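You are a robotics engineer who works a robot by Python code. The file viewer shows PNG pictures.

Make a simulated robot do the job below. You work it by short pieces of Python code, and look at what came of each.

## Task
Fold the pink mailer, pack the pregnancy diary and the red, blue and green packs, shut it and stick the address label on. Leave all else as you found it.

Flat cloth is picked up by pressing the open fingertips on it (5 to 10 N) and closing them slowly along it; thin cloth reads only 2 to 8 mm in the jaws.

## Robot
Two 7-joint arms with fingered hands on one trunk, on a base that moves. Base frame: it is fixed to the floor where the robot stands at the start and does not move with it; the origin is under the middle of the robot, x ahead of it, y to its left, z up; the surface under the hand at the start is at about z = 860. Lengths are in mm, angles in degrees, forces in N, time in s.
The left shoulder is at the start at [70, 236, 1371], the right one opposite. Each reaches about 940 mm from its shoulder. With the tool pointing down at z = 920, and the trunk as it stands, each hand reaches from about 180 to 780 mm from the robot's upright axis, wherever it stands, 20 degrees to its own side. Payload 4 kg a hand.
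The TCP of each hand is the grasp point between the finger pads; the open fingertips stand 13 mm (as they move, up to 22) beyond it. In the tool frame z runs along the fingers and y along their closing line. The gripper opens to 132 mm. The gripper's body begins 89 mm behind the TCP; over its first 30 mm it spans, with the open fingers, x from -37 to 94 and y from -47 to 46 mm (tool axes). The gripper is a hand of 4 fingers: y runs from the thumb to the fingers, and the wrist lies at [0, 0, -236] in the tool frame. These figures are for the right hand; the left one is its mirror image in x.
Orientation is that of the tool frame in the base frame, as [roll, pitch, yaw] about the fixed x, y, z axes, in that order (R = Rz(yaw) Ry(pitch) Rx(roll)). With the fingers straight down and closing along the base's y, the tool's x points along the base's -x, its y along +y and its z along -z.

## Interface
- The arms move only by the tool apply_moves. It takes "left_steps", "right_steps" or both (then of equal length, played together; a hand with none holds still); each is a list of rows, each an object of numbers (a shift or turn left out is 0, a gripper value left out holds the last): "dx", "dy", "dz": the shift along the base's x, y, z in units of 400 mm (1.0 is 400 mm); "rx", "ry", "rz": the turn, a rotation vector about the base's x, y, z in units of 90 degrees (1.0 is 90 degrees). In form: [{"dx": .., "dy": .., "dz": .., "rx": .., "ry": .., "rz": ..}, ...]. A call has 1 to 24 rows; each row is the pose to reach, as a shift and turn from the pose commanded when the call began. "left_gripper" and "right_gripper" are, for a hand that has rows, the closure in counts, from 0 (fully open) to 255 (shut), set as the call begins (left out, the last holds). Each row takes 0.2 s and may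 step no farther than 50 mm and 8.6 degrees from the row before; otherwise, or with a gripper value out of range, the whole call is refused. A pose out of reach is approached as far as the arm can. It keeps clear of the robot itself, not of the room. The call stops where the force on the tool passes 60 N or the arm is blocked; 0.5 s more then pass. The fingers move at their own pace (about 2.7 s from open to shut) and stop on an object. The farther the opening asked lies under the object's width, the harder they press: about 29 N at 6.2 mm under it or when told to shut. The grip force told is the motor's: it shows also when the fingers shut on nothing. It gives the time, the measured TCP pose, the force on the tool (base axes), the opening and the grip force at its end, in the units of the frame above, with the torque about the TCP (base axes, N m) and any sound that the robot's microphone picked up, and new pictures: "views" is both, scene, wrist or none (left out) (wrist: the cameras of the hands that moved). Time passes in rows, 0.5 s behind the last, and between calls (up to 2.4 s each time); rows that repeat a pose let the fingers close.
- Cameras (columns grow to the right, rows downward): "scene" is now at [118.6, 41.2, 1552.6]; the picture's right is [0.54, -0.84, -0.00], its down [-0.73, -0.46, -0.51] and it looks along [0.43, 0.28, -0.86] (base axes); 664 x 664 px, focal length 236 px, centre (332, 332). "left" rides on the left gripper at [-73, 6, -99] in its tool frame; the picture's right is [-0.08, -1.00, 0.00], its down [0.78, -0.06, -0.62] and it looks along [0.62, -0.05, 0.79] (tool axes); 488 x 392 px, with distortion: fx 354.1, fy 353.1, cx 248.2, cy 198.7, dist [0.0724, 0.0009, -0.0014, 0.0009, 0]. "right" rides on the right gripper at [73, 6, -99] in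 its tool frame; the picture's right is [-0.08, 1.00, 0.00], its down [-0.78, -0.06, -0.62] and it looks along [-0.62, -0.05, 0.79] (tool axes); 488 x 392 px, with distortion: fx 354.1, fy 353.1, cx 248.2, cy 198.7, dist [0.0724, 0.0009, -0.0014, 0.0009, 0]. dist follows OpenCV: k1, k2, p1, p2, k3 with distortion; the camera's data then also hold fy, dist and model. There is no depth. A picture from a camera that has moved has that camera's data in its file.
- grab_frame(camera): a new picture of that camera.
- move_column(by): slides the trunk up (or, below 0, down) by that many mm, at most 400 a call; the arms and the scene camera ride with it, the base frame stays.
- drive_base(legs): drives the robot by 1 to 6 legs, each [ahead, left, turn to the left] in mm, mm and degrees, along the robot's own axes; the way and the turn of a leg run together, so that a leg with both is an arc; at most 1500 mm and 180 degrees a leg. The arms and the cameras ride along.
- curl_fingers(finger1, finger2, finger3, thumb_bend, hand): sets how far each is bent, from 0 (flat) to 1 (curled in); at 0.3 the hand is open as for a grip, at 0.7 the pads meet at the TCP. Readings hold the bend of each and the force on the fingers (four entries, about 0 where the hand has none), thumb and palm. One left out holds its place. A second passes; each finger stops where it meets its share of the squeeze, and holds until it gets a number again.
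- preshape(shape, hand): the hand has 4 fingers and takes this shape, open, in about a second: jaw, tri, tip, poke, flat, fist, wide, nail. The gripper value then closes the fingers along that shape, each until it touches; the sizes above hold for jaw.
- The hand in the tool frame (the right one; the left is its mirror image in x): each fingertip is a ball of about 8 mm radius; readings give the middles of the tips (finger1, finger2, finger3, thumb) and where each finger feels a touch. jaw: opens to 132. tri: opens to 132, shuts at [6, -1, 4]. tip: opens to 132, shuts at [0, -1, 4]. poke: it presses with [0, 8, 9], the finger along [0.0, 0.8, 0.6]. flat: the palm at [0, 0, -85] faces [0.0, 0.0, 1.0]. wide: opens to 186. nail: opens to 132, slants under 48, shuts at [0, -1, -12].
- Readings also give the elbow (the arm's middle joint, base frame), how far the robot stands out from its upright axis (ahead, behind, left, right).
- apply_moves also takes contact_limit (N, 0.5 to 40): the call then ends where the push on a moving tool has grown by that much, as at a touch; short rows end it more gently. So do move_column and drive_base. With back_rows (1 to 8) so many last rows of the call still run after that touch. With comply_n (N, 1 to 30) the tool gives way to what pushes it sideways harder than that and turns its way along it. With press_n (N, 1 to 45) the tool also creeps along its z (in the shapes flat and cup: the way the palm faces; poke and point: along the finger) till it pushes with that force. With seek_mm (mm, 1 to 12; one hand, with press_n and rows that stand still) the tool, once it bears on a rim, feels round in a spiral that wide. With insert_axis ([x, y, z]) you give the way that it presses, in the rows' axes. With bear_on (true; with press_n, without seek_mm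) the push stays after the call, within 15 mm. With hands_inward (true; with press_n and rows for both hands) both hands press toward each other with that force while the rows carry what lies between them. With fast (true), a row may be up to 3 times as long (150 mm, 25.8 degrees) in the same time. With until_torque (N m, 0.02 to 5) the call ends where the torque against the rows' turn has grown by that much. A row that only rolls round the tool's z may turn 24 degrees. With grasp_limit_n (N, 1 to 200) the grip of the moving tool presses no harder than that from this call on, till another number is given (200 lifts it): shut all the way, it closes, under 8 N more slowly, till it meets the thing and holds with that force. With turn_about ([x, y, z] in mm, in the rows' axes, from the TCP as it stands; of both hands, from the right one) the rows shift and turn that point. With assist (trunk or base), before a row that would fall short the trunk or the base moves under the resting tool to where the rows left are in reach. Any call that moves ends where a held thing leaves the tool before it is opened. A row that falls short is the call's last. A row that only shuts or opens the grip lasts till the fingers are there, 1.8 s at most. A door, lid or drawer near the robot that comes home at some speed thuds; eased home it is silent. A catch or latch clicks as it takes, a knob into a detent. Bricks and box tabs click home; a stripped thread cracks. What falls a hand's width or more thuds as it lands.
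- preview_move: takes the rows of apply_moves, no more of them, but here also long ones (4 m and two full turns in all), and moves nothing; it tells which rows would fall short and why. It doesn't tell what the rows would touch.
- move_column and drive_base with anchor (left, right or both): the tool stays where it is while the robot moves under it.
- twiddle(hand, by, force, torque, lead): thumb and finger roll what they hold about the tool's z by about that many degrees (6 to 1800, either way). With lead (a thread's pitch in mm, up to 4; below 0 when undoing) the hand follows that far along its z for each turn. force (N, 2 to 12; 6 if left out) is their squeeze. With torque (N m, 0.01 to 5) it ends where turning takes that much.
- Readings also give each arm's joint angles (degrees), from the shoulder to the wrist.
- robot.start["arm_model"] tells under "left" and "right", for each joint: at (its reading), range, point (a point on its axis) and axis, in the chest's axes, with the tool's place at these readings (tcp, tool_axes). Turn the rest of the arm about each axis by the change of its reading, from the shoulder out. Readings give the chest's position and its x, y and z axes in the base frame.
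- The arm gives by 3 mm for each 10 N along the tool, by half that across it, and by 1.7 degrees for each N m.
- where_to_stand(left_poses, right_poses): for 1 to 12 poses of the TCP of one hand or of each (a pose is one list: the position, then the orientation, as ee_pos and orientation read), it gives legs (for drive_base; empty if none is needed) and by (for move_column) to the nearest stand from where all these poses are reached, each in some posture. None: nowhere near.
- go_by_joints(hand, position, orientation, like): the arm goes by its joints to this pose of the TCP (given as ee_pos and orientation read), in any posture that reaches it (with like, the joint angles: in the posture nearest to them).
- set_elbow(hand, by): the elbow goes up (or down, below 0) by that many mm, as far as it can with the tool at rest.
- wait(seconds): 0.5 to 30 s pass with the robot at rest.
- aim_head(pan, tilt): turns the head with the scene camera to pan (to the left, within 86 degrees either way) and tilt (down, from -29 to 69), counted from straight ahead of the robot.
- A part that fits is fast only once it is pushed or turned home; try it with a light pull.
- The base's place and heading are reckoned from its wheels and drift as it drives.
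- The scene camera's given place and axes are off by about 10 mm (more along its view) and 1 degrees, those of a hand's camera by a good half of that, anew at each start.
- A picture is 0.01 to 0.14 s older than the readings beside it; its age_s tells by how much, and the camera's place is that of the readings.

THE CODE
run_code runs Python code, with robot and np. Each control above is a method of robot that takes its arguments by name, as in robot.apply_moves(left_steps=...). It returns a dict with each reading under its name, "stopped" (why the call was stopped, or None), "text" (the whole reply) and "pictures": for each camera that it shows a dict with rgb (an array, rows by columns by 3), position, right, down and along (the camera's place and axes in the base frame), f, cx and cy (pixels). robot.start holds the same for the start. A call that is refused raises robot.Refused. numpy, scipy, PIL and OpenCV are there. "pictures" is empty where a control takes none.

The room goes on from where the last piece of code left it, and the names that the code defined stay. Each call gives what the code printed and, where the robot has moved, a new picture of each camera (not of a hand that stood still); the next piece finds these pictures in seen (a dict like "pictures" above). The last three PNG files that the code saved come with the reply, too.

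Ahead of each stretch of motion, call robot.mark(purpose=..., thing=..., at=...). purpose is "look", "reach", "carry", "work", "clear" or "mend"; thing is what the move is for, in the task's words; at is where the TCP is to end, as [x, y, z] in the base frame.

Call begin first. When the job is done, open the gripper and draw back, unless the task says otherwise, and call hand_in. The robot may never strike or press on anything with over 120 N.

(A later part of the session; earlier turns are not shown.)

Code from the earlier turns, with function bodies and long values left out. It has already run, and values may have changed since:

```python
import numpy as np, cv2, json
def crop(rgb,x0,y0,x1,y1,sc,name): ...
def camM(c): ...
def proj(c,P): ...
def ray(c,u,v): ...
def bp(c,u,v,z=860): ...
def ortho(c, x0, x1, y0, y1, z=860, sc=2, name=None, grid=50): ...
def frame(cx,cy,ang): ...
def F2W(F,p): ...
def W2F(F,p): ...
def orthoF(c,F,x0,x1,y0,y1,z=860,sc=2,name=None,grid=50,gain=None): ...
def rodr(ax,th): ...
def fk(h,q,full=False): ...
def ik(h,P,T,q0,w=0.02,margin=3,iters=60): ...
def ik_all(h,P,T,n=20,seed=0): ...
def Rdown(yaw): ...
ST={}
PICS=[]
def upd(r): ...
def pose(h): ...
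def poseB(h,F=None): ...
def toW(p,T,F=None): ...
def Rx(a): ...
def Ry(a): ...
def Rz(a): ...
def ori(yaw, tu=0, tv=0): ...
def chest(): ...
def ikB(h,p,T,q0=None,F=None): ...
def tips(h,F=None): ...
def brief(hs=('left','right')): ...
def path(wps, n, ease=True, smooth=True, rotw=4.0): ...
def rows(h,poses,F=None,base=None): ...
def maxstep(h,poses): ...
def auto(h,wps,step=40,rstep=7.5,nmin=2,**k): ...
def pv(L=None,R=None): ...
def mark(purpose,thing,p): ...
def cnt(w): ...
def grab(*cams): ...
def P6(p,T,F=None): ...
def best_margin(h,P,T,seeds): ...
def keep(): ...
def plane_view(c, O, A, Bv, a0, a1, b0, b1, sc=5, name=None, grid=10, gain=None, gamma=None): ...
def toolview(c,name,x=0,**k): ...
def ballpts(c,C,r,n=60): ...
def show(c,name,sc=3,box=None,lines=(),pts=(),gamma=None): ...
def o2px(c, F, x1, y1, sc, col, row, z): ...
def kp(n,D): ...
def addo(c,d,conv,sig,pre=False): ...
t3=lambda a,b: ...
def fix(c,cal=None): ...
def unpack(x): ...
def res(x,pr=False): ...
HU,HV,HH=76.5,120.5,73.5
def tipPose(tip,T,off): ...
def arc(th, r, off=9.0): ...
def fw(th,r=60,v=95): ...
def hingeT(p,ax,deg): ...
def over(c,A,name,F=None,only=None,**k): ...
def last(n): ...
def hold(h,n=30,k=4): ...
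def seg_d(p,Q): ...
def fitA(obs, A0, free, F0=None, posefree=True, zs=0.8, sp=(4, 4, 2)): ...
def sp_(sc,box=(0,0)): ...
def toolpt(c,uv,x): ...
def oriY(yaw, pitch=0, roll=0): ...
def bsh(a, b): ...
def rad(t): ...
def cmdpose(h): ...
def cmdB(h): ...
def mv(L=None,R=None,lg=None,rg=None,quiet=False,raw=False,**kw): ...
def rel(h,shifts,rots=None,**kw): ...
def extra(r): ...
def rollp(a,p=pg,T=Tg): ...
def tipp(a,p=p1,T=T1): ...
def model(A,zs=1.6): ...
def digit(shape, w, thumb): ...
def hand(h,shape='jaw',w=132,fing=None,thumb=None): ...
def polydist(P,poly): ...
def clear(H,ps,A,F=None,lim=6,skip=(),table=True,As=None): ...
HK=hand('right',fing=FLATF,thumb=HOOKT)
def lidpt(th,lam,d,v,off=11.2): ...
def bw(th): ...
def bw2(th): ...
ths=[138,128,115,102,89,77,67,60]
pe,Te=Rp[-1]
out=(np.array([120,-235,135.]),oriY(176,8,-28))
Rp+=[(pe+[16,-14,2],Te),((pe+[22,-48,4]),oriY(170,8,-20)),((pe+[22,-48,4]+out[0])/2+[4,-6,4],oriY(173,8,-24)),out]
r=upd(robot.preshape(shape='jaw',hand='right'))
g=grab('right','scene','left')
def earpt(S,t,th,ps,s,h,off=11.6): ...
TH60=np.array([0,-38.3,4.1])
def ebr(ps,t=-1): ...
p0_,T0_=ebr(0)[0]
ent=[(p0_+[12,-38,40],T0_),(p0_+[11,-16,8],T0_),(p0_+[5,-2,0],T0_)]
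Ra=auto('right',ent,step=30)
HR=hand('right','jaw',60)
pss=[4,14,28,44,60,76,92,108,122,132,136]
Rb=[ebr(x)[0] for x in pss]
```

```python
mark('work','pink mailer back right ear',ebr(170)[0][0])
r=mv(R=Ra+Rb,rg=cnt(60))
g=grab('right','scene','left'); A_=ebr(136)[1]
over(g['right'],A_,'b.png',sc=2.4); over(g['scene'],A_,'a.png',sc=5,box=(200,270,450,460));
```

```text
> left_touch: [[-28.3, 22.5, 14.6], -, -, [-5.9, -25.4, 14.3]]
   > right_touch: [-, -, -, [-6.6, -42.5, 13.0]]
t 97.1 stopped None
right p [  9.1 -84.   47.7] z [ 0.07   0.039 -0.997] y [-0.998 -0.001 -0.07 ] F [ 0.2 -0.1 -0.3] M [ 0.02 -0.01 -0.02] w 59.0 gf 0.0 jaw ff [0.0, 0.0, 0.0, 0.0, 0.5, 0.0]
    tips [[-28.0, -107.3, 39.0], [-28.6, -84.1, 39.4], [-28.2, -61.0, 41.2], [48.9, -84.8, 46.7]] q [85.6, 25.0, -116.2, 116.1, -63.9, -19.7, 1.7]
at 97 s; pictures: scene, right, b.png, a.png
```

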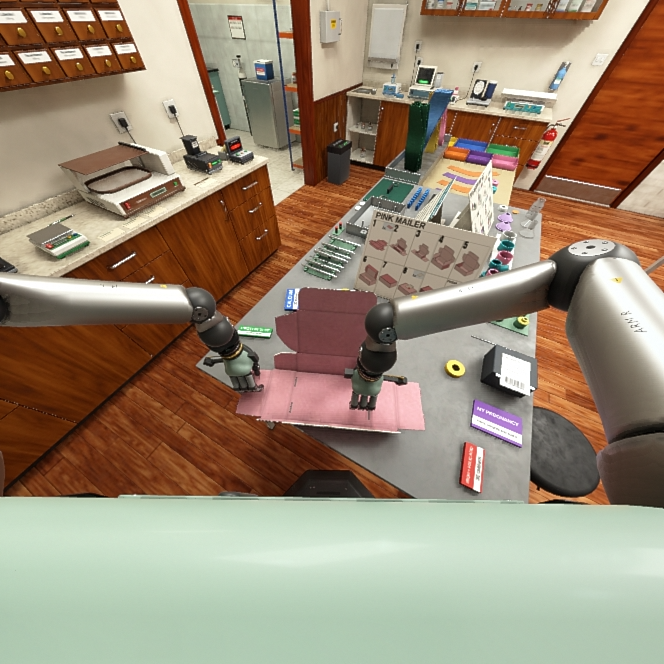

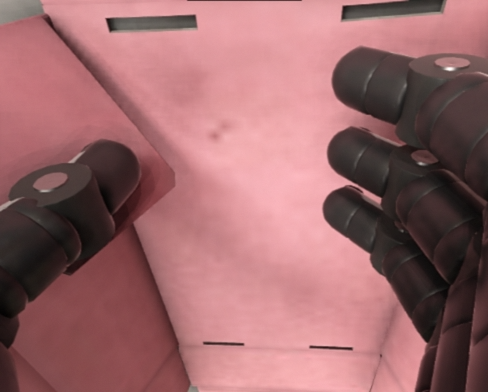

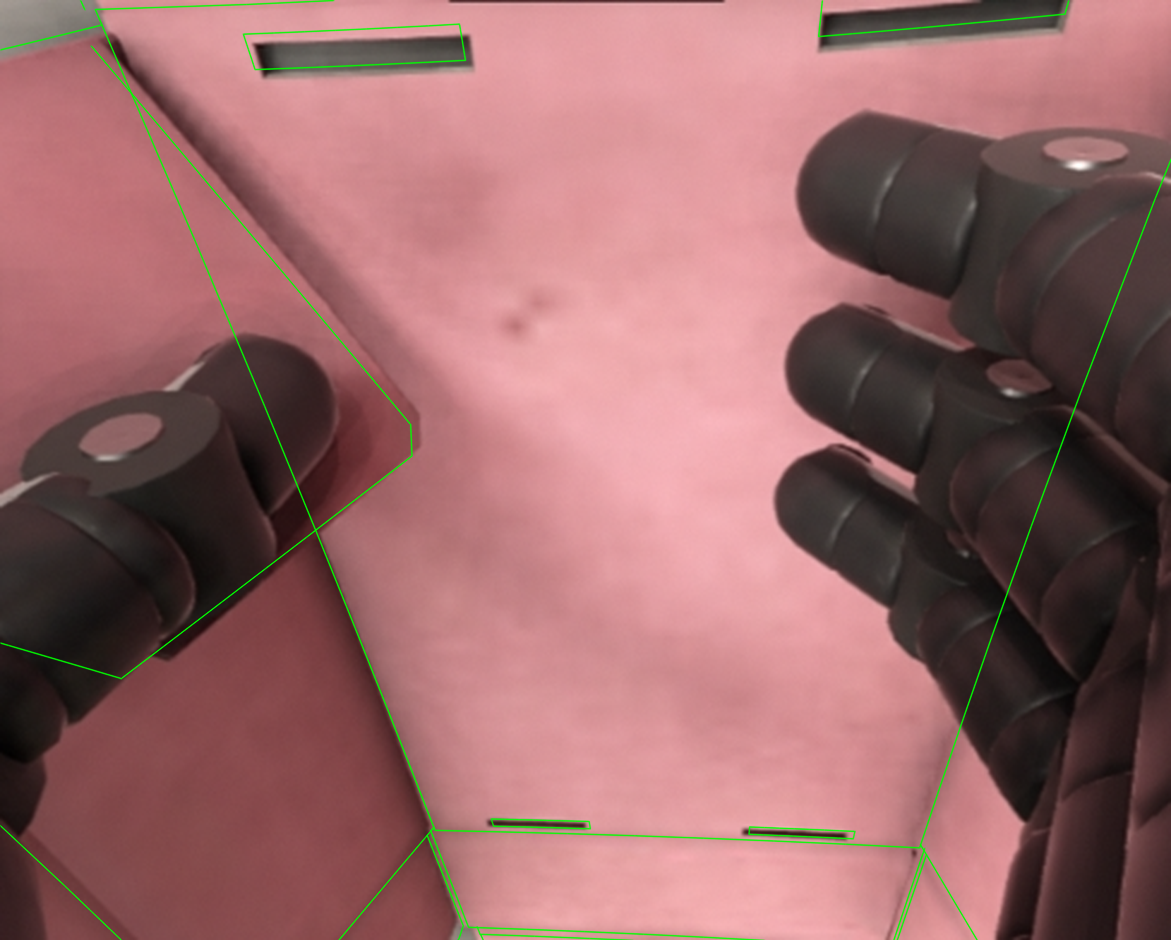

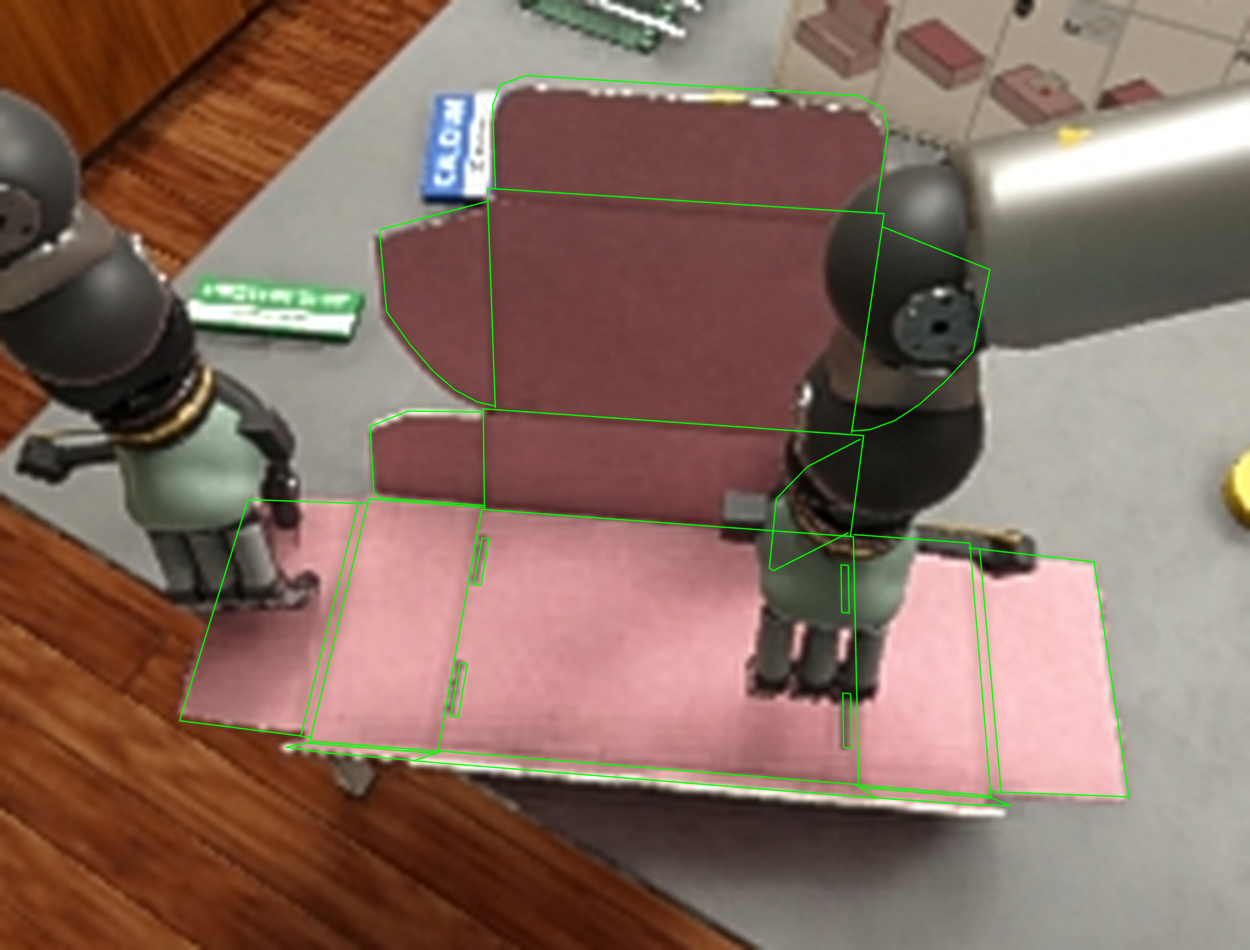

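```python
def ebr(ps,t=-1):
    th=np.interp(ps,[0,15,45,90,130,175],[65,71,69,65,61,59]); h=np.interp(ps,[0,60,100,170],[34,28,24,26]); s=np.interp(ps,[0,60,170],[56,54,54])
    T=oriY(180,np.interp(ps,[0,60,130],[8,0,-4]),t*np.interp(ps,[0,50,110,170],[36,22,4,0]))
    return tipPose(earpt('B',t,th,ps,s,h),T,TH60),{'F':71,'B':th,'lid':7,'eB'+('R' if t<0 else 'L'):ps}
r=mv(R=[ebr(x)[0] for x in (142,151,157)])
if ST['right_finger forces'][4]<1.2:
    r=mv(R=[ebr(x)[0] for x in (162,169,173)])
g=grab('right','scene'); A_=ebr(172)[1]
over(g['right'],A_,'b.png',sc=2.4); over(g['scene'],A_,'a.png',sc=5,box=(200,270,450,460));
```

```text
> left_touch: [[-28.5, 21.6, 13.7], -, -, [-6.4, -26.5, 14.2]]
   > right_touch: [-, -, -, [-5.4, -44.9, 13.7]]
t 98.3 stopped None
right p [ 23.5 -71.7  40. ] z [ 0.073  0.018 -0.997] y [-0.997 -0.    -0.073] F [-0.5  0.9  0.8] M [ 0.    0.   -0.05] w 60.4 gf 0.1 jaw ff [0.0, 0.0, 0.0, 0.0, 0.7, 0.0]
    tips [[-13.5, -95.0, 31.7], [-14.1, -71.8, 31.6], [-13.6, -48.7, 32.9], [64.1, -72.2, 39.9]] q [84.9, 21.7, -115.9, 111.3, -64.5, -18.4, 1.0]
   > left_touch: [[-28.3, 22.1, 14.5], -, -, [-6.2, -25.7, 14.5]]
   > right_touch: [-, -, -, [-6.2, -44.1, 13.5]]
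t 100.0 stopped None
right p [ 35.1 -64.8  35.7] z [ 0.065  0.    -0.998] y [-0.998 -0.002 -0.065] F [-1.3 -0.2  0.2] M [ 0.02 -0.01  0.05] w 59.8 gf 0.2 jaw ff [0.1, 0.0, 0.1, 0.1, 0.5, 0.0]
    tips [[-2.1, -88.2, 28.1], [-2.7, -65.0, 27.6], [-2.2, -41.9, 28.5], [74.9, -64.4, 35.3]] q [84.6, 19.6, -115.6, 107.4, -65.0, -16.7, -0.2]
at 100 s; pictures: scene, right, b.png, a.png
```

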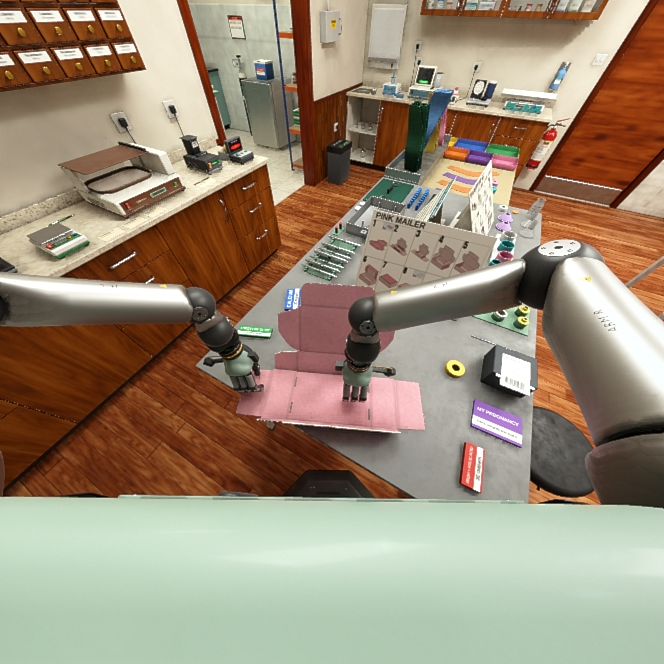

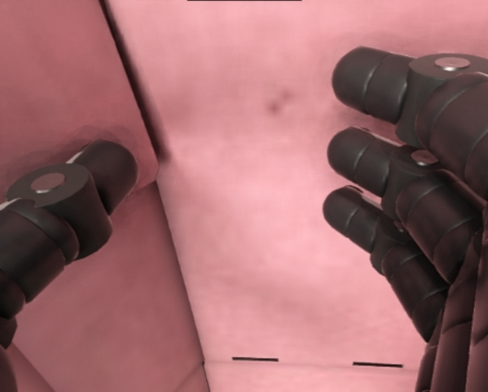

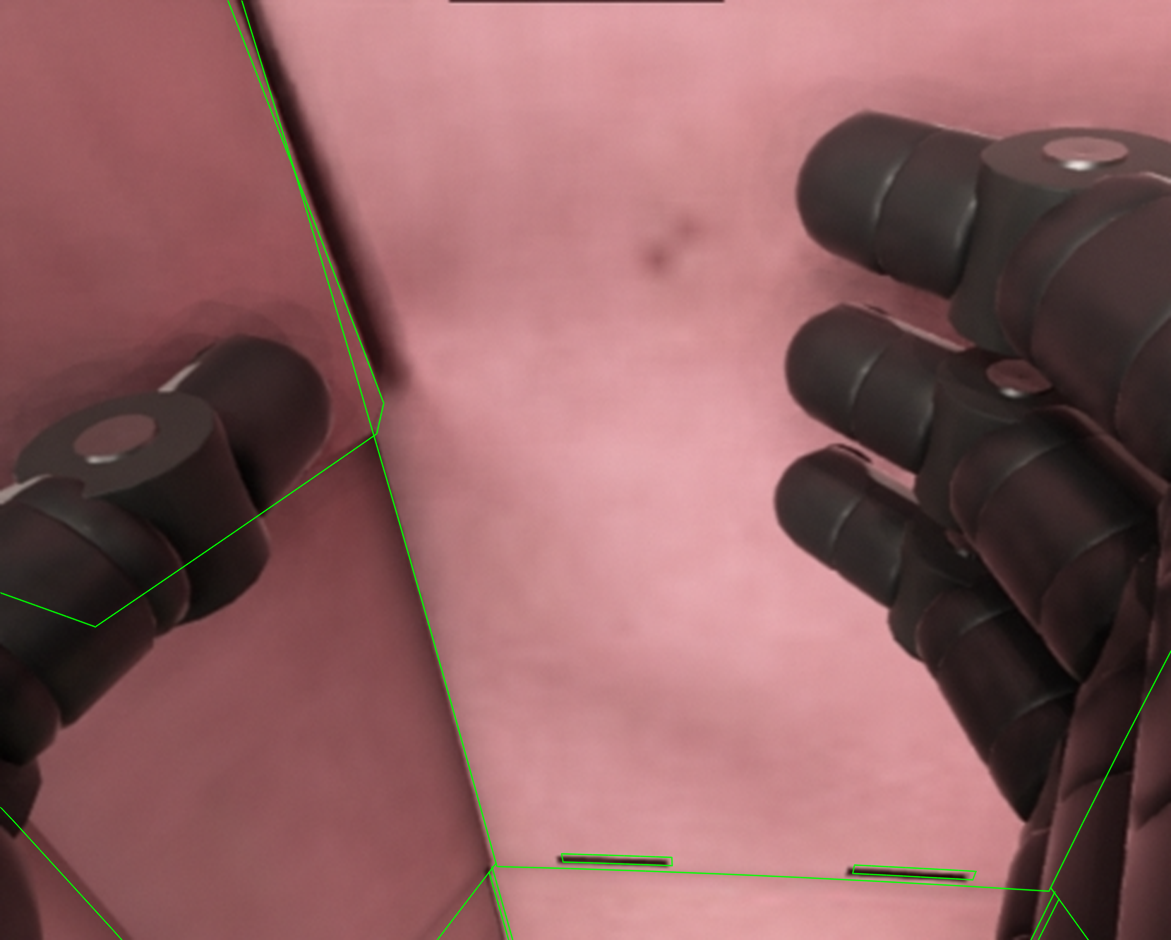

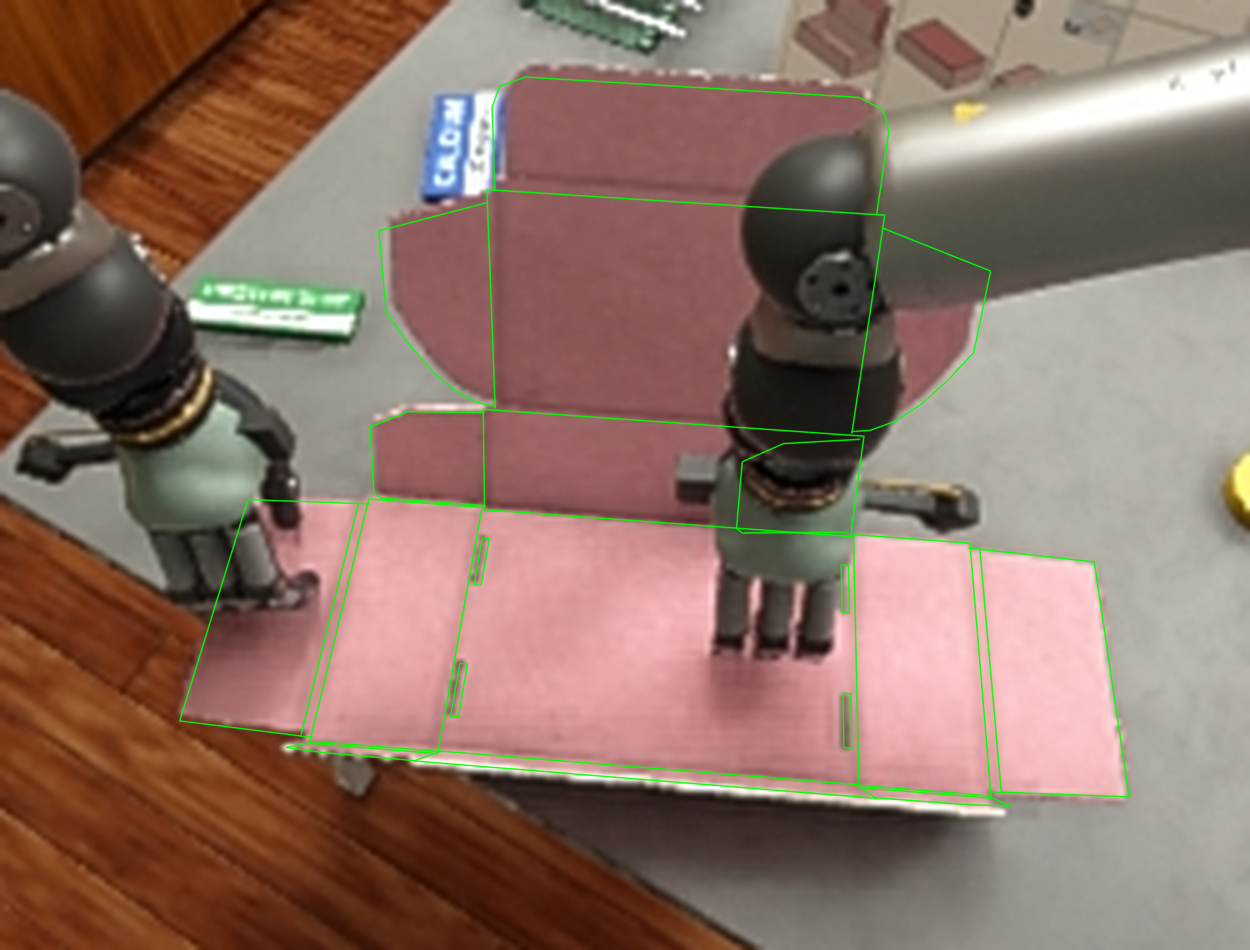

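```python
TH132=np.array([0,-75.6,4.])
def efr(ps,t=-1):
    th=np.interp(ps,[0,15,45,90,130,175],[71,77,76,71,68,66]); h=np.interp(ps,[0,60,100,170],[30,26,24,26]); s=np.interp(ps,[0,60,170],[54,53,53])
    T=oriY(180,np.interp(ps,[0,90,150],[0,3,9]),t*np.interp(ps,[0,90,170],[8,4,0]))
    return tipPose(earpt('F',t,th,ps,s,h),T,TH132),{'F':th,'B':65,'lid':7,'eBR':92,'eF'+('R' if t<0 else 'L'):ps}
Rr=[ebr(x)[0] for x in (168,152,132,112,94,80)]
pe,Te=Rr[-1]; p0_,T0_=efr(0)[0]
wp=[(pe,Te),(pe+[-8,-14,45],Te),(np.array([-80,-168,108.]),T0_),(p0_+[-24,-4,70],T0_),(p0_+[-14,0,22],T0_),(p0_+[-5,0,2],T0_)]
Ra=path(wp,12,ease=False)
H132=hand('right','jaw',132); H90=hand('right','jaw',90)
clear(H90,Ra[:5],dict(F=71,B=65,lid=7,eBR=92),lim=10); clear(H132,Ra[5:],dict(F=71,B=65,lid=7,eBR=92),lim=10)
pss=[4,14,28,44,60,76,92,108,124,140,154,165,172,174]
Rb=[efr(x)[0] for x in pss]
clear(H132,Rb,None,As=[efr(x)[1] for x in pss],lim=8); print(maxstep('right',Rr+Ra+Rb)); pv(R=(Rr+Ra)[::2]+Rb)
```

```text
0 [-1.0, -147.0, 80.0] []
1 [-7.0, -154.0, 96.0] []
2 [-28.0, -160.0, 103.0] []
3 [-58.0, -165.0, 107.0] []
4 [-86.0, -169.0, 108.0] []
0 [-118.0, -171.0, 107.0] []
1 [-152.0, -174.0, 106.0] []
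2 [-181.0, -175.0, 104.0] []
3 [-196.0, -176.0, 101.0] []
4 [-195.0, -175.0, 87.0] []
5 [-188.0, -172.0, 56.0] ['eFR:thd 5']
6 [-178.0, -172.0, 32.0] ['eFR:thm 2']
0 [-168.0, -173.0, 32.0] ['eFR:thm -1']
1 [-157.0, -173.0, 35.0] ['eFR:thtip -0']
2 [-144.0, -171.0, 38.0] ['eFR:thtip -0']
3 [-131.0, -164.0, 41.0] ['eFR:thtip -0']
4 [-120.0, -154.0, 44.0] ['eFR:thtip -0']
5 [-113.0, -142.0, 48.0] ['eFR:thtip -0']
6 [-109.0, -128.0, 50.0] ['eFR:thtip -0']
7 [-109.0, -112.0, 53.0] ['eFR:thtip 0']
8 [-113.0, -98.0, 55.0] ['eFR:thtip 0']
9 [-121.0, -84.0, 56.0] ['eFR:thtip 0']
10 [-130.0, -75.0, 54.0] ['eFR:thtip 0']
11 [-138.0, -69.0, 51.0] ['eFR:thtip 0']
12 [-144.0, -67.0, 49.0] ['eFR:thtip 0']
13 [-145.0, -66.0, 48.0] ['F:thtip 7', 'eFR:thtip 0']
(np.float64(34.23491146795801), np.float64(5.039353456564582))
right hand would fall short: row 7, 8, 9 (row 7: joint 4 at its end (1 is at the shoulder); short by 52.0 mm and 0.0 degrees; another posture of the arm reaches the last pose; with assist the robot looks for a place from which the rows are in reach)
right fingertips at the last pose, as now bent (base frame): [[168.0, 136.0, 909.0], [154.0, 154.0, 909.0], [140.0, 173.0, 909.0], [215.0, 201.0, 899.0]]
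at 100 s; pictures: scene
```

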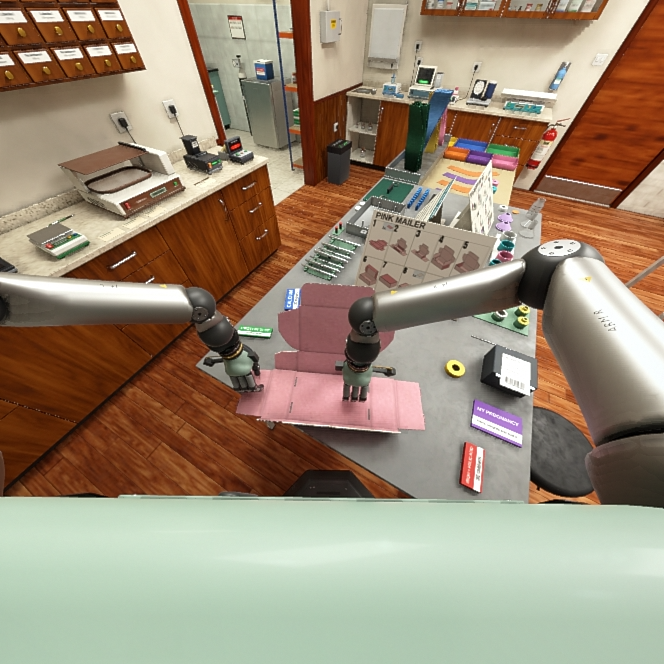

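```python
wp=[(pe,Te),(np.array([-12,-200,54.]),oriY(188,0,-10)),(np.array([-70,-236,50.]),oriY(194,0,-6)),(np.array([-150,-232,42.]),oriY(192,0,-6)),(p0_+[-16,-26,6],oriY(185,0,-7)),(p0_+[-7,-2,1],T0_)]
Ra=path(wp,9,ease=False)
clear(H90,Ra[:4],dict(F=71,B=65,lid=7,eBR=92),lim=10); clear(H132,Ra[3:],dict(F=71,B=65,lid=7,eBR=92),lim=10)
print(maxstep('right',Rr+Ra+Rb)); pv(R=Rr[::3]+Ra+Rb[::2]+Rb[-1:])
```

```text
0 [-2.0, -174.0, 53.0] []
1 [-13.0, -201.0, 54.0] []
2 [-36.0, -224.0, 53.0] []
3 [-68.0, -236.0, 50.0] []
0 [-68.0, -236.0, 50.0] []
1 [-100.0, -235.0, 47.0] []
2 [-133.0, -234.0, 44.0] []
3 [-163.0, -227.0, 41.0] []
4 [-188.0, -203.0, 37.0] []
5 [-180.0, -174.0, 31.0] ['eFR:thm 5']
(np.float64(35.61042712470228), np.float64(5.921302893602259))
every row is in reach
right fingertips at the last pose, as now bent (base frame): [[168.0, 136.0, 909.0], [154.0, 154.0, 909.0], [140.0, 173.0, 909.0], [215.0, 201.0, 899.0]]
at 100 s; pictures: scene
```

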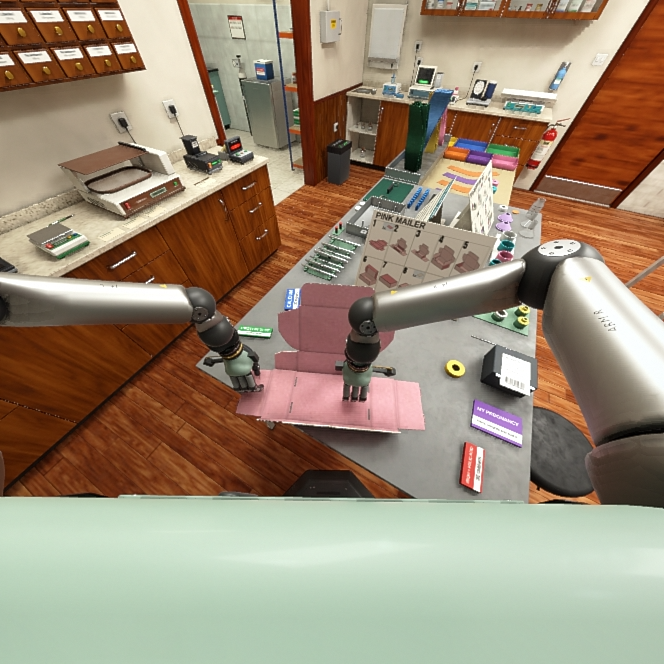

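```python
r=mv(R=Rr)
g=grab('right'); over(g['right'],dict(F=71,B=65,lid=7,eBR=90),'a.png',sc=2.2)
mark('work','pink mailer front right ear',Rb[-1][0])
r=mv(R=Ra+Rb,rg=0)
g=grab('right','scene'); over(g['right'],efr(174)[1],'b.png',sc=2.2);
```

```text
> left_touch: [[-28.1, 22.2, 14.3], -, -, [-6.4, -25.8, 14.3]]
t 101.7 stopped None
right p [   4.7 -138.3   48.7] z [ 0.029  0.221 -0.975] y [-1.     0.005 -0.029] F [-0.1 -0.5 -0.2] M [-0.02  0.03 -0.03] w 59.8 gf 0.1 jaw ff [0.1, 0.0, 0.1, 0.0, 0.0, 0.0]
    tips [[-32.7, -159.8, 37.4], [-33.4, -137.1, 42.1], [-32.8, -114.7, 48.0], [44.5, -137.9, 47.4]] q [85.1, 45.3, -118.1, 121.9, -50.8, -17.4, -17.3]
   > left_touch: [[-27.7, 22.1, 14.2], -, -, [-6.1, -26.8, 14.0]]
   > right_touch: [-, -, -, [-0.7, -68.6, 9.2]]
t 107.3 stopped None
right p [-145.7  -68.    47.8] z [-0.16   0.004 -0.987] y [-0.987  0.001  0.16 ] F [0.8 0.2 0.2] M [-0.   -0.02 -0.01] w 131.6 gf 0.0 jaw ff [0.0, 0.0, 0.0, 0.0, 0.7, 0.1]
    tips [[-219.6, -91.5, 53.9], [-220.2, -68.2, 53.7], [-219.9, -45.3, 54.1], [-71.3, -68.7, 33.1]] q [78.5, 18.2, -113.5, 127.3, -70.9, -16.5, 20.5]
at 107 s; pictures: scene, right, a.png, b.png
```

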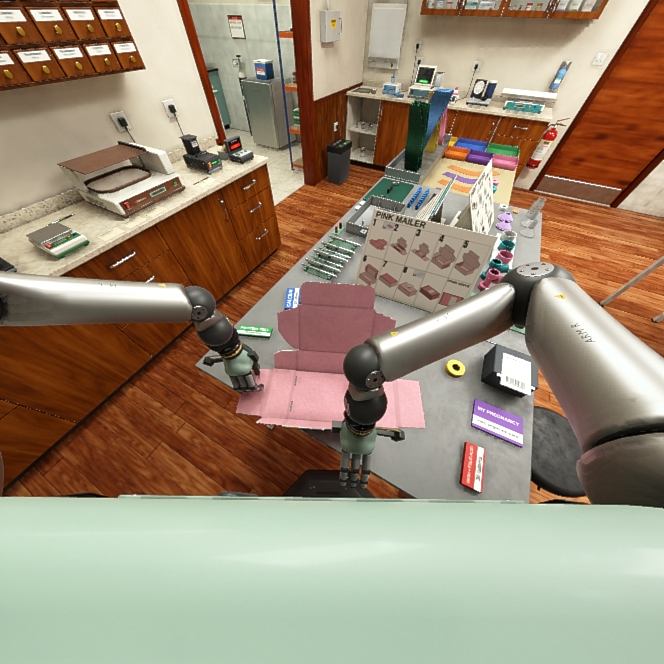

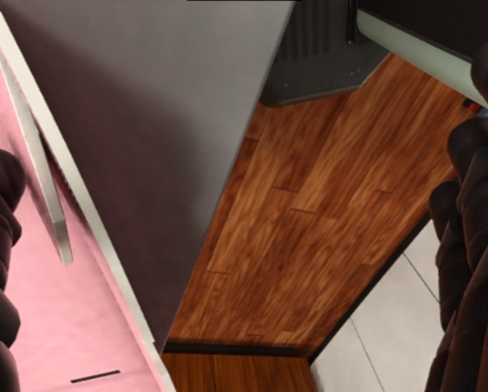

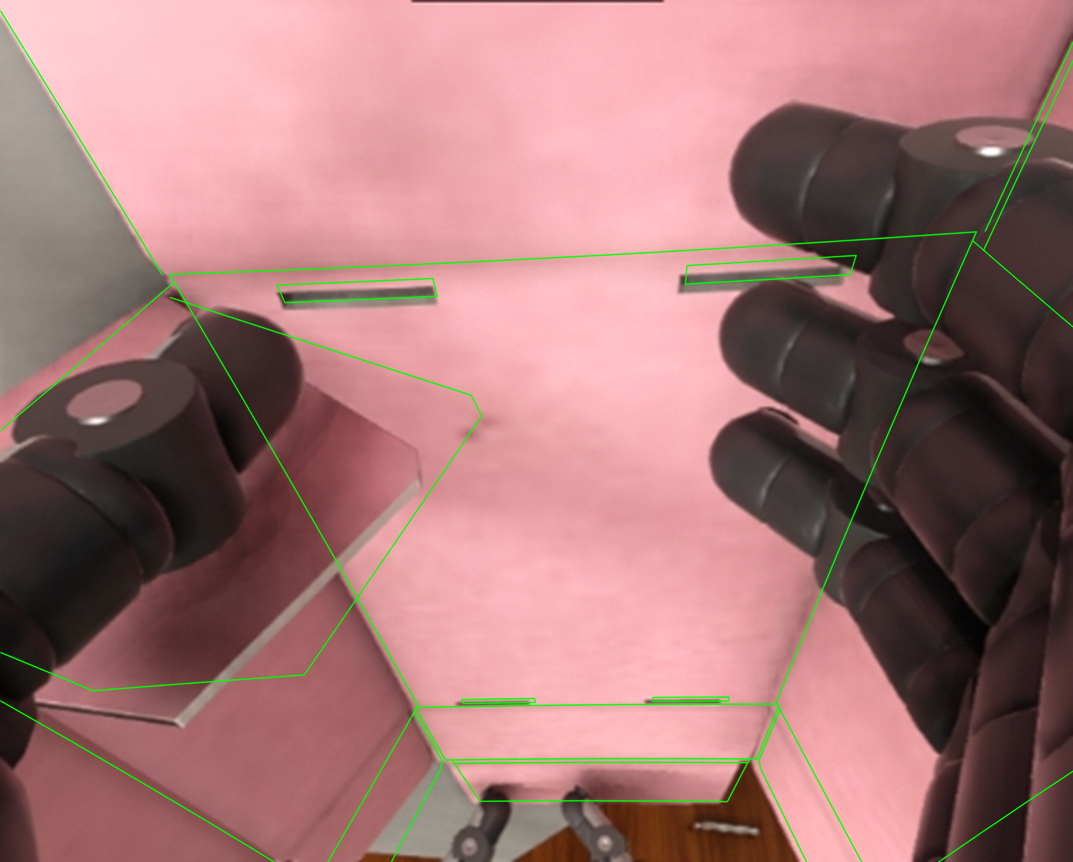

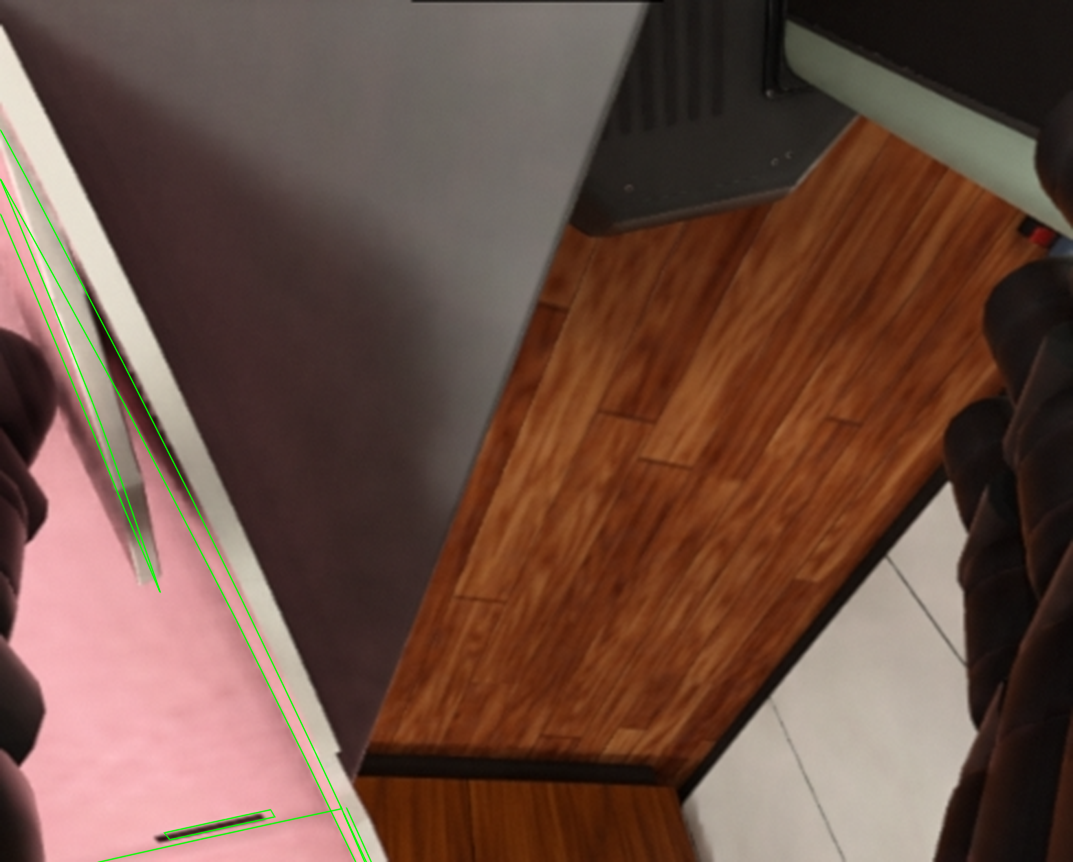

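```python
Rs_=[p for p in PICS if p['name']=='right']; ca=Rs_[-2]; s=sp_(2.2)
obs=[(ca,'eBR',3,s(181,724)),(ca,'eBR',2,s(420,485)),(ca,'eBR',1,s(415,450)),(ca,'slotBR',0,s(437,302)),(ca,'slotBR',1,s(284,309)),(ca,'slotFR',0,s(680,292)),(ca,'slotBL',1,s(458,703)),(ca,'lid',0,s(290,858)),(ca,'B',(2,3),s(350,783))]
A,F1=fitA(obs,dict(F=71,B=65,lid=7,eBR=115),['B','eBR']); over(ca,A,'a.png',F=F1,sc=2.2);
```

```text
pose [0.8 1.9 0.1] {'B': np.float64(54.9), 'eBR': np.float64(90.9)} res [-1.1  2.7  2.4 -2.8  2.5  0.5 -0.9  0.3 -0.2  0.1 -0.1 -0.3  0.6 -0.7
 -4.   2.4 -0.9]
at 107 s; pictures: a.png
```

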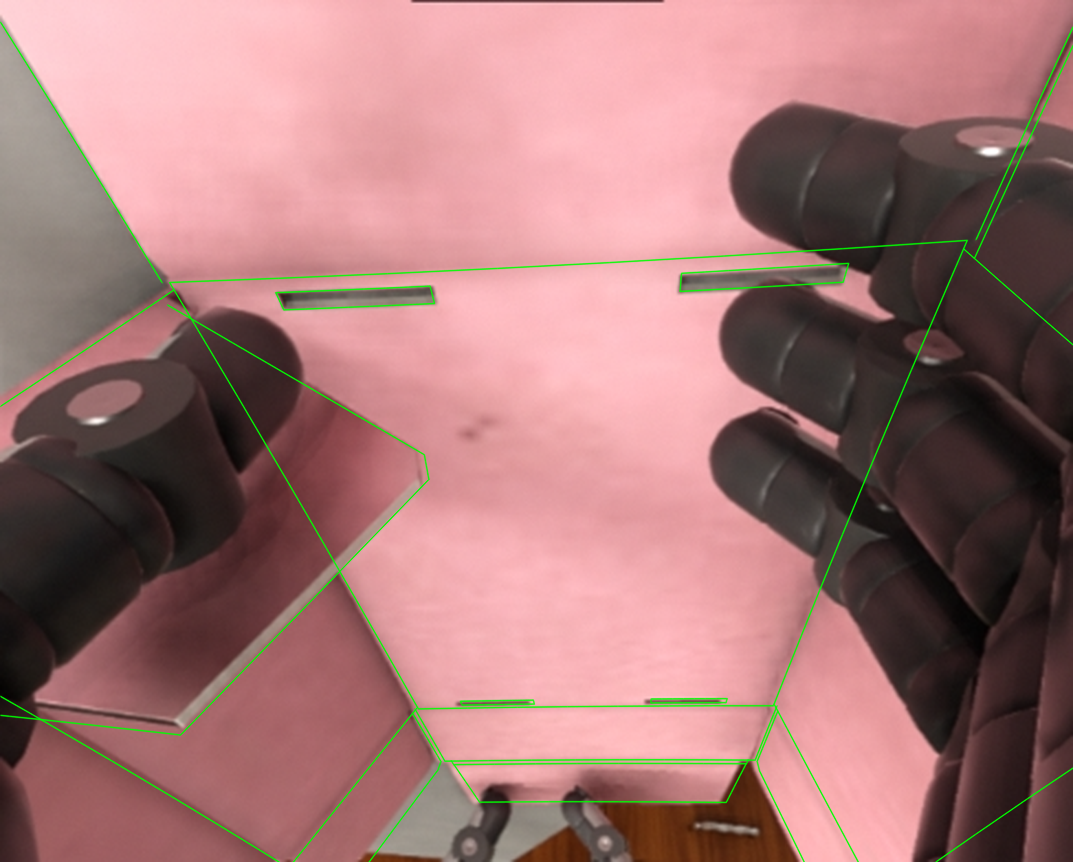

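```python
B=F1
Rr=[efr(x)[0] for x in (168,154,136,118,102)]
Rr=[(p+[0,0,dz],T) for (p,T),dz in zip(Rr,(0,2,6,14,28))]
mark('clear','pink mailer front right ear',Rr[-1][0])
r=mv(R=Rr)
def ebl(ps,t=1):
    th=np.interp(ps,[0,15,45,90,130,175],[55,63,65,62,58,55]); h=np.interp(ps,[0,60,100,170],[36,28,24,26]); s=np.interp(ps,[0,60,170],[56,54,54])
    T=oriY(180,np.interp(ps,[0,60,130],[10,0,-4]),t*np.interp(ps,[0,50,110,170],[36,22,4,0]))
    return tipPose(earpt('B',t,th,ps,s,h),T,TH60),{'F':65,'B':th,'lid':7,'eBL':ps,'eBR':91,'eFR':91}
pr,Tr=poseB('right'); phold=np.array([-2,-66,30.])
Rp=path([(pr,Tr),(pr+[6,4,26],Tr),(np.array([-50,-80,108.]),ori(180)),(np.array([-6,-67,92.]),ori(180)),(phold,ori(180))],11)
pl,Tl=poseB('left'); p0_,T0_=ebl(0)[0]
Lp=path([(pl,Tl),(pl+[3,0,22],Tl),(p0_+[4,42,26],oriY(180,8,28)),(p0_+[14,20,12],T0_)],11)
A0=dict(F=65,B=55,lid=7,eBR=91,eFR=91)
clear(hand('right','jaw',110),Rp[:5],A0,lim=8); clear(hand('right','jaw',65),Rp[5:],A0,lim=8); clear(hand('left','jaw',60),Lp[2:],A0,lim=8)
print(maxstep('right',Rp),maxstep('left',Lp)); pv(L=Lp,R=Rp)
```

```text
> left_touch: [[-27.8, 22.9, 14.3], -, -, [-6.3, -26.8, 13.5]]
t 108.9 stopped None
right p [-111.1 -117.4   80.3] z [-0.077  0.058 -0.995] y [-0.997 -0.001  0.077] F [ 0.6 -0.7  0.3] M [ 0.01 -0.02  0.02] w 131.6 gf 0.1 jaw ff [0.1, 0.0, 0.0, 0.1, 0.1, 0.0]
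    tips [[-185.3, -140.7, 78.9], [-185.9, -117.4, 79.9], [-185.5, -94.6, 81.6], [-35.9, -117.4, 71.1]] q [83.7, 31.6, -112.7, 135.6, -70.5, -18.8, 14.2]
0 [-111.0, -117.0, 87.0] ['eFR:thd -11']
1 [-107.0, -115.0, 103.0] ['eFR:thtip 0']
2 [-97.0, -108.0, 107.0] []
3 [-75.0, -94.0, 108.0] []
4 [-52.0, -81.0, 108.0] []
0 [-27.0, -72.0, 104.0] []
1 [-7.0, -67.0, 94.0] []
2 [-4.0, -66.0, 78.0] []
3 [-2.0, -66.0, 55.0] []
4 [-2.0, -66.0, 37.0] []
5 [-2.0, -66.0, 30.0] []
0 [36.0, 236.0, 44.0] []
1 [42.0, 234.0, 50.0] []
2 [51.0, 231.0, 55.0] []
3 [60.0, 227.0, 58.0] []
4 [69.0, 222.0, 60.0] []
5 [75.0, 216.0, 60.0] []
6 [80.0, 206.0, 54.0] ['eBL:thtip 5']
7 [83.0, 198.0, 48.0] ['eBL:thtip 4']
8 [84.0, 196.0, 46.0] ['eBL:thtip 5']
(np.float64(26.906694945481096), np.float64(2.0104331004852947)) (np.float64(12.168938071390563), np.float64(3.8528316278453008))
every row is in reach
left fingertips at the last pose, as now bent (base frame): [[172.0, 520.0, 879.0], [186.0, 508.0, 893.0], [199.0, 494.0, 906.0], [222.0, 537.0, 886.0]]
right fingertips at the last pose, as now bent (base frame): [[253.0, 204.0, 885.0], [239.0, 222.0, 885.0], [225.0, 241.0, 885.0], [357.0, 313.0, 887.0]]
at 109 s; pictures: scene, right
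```

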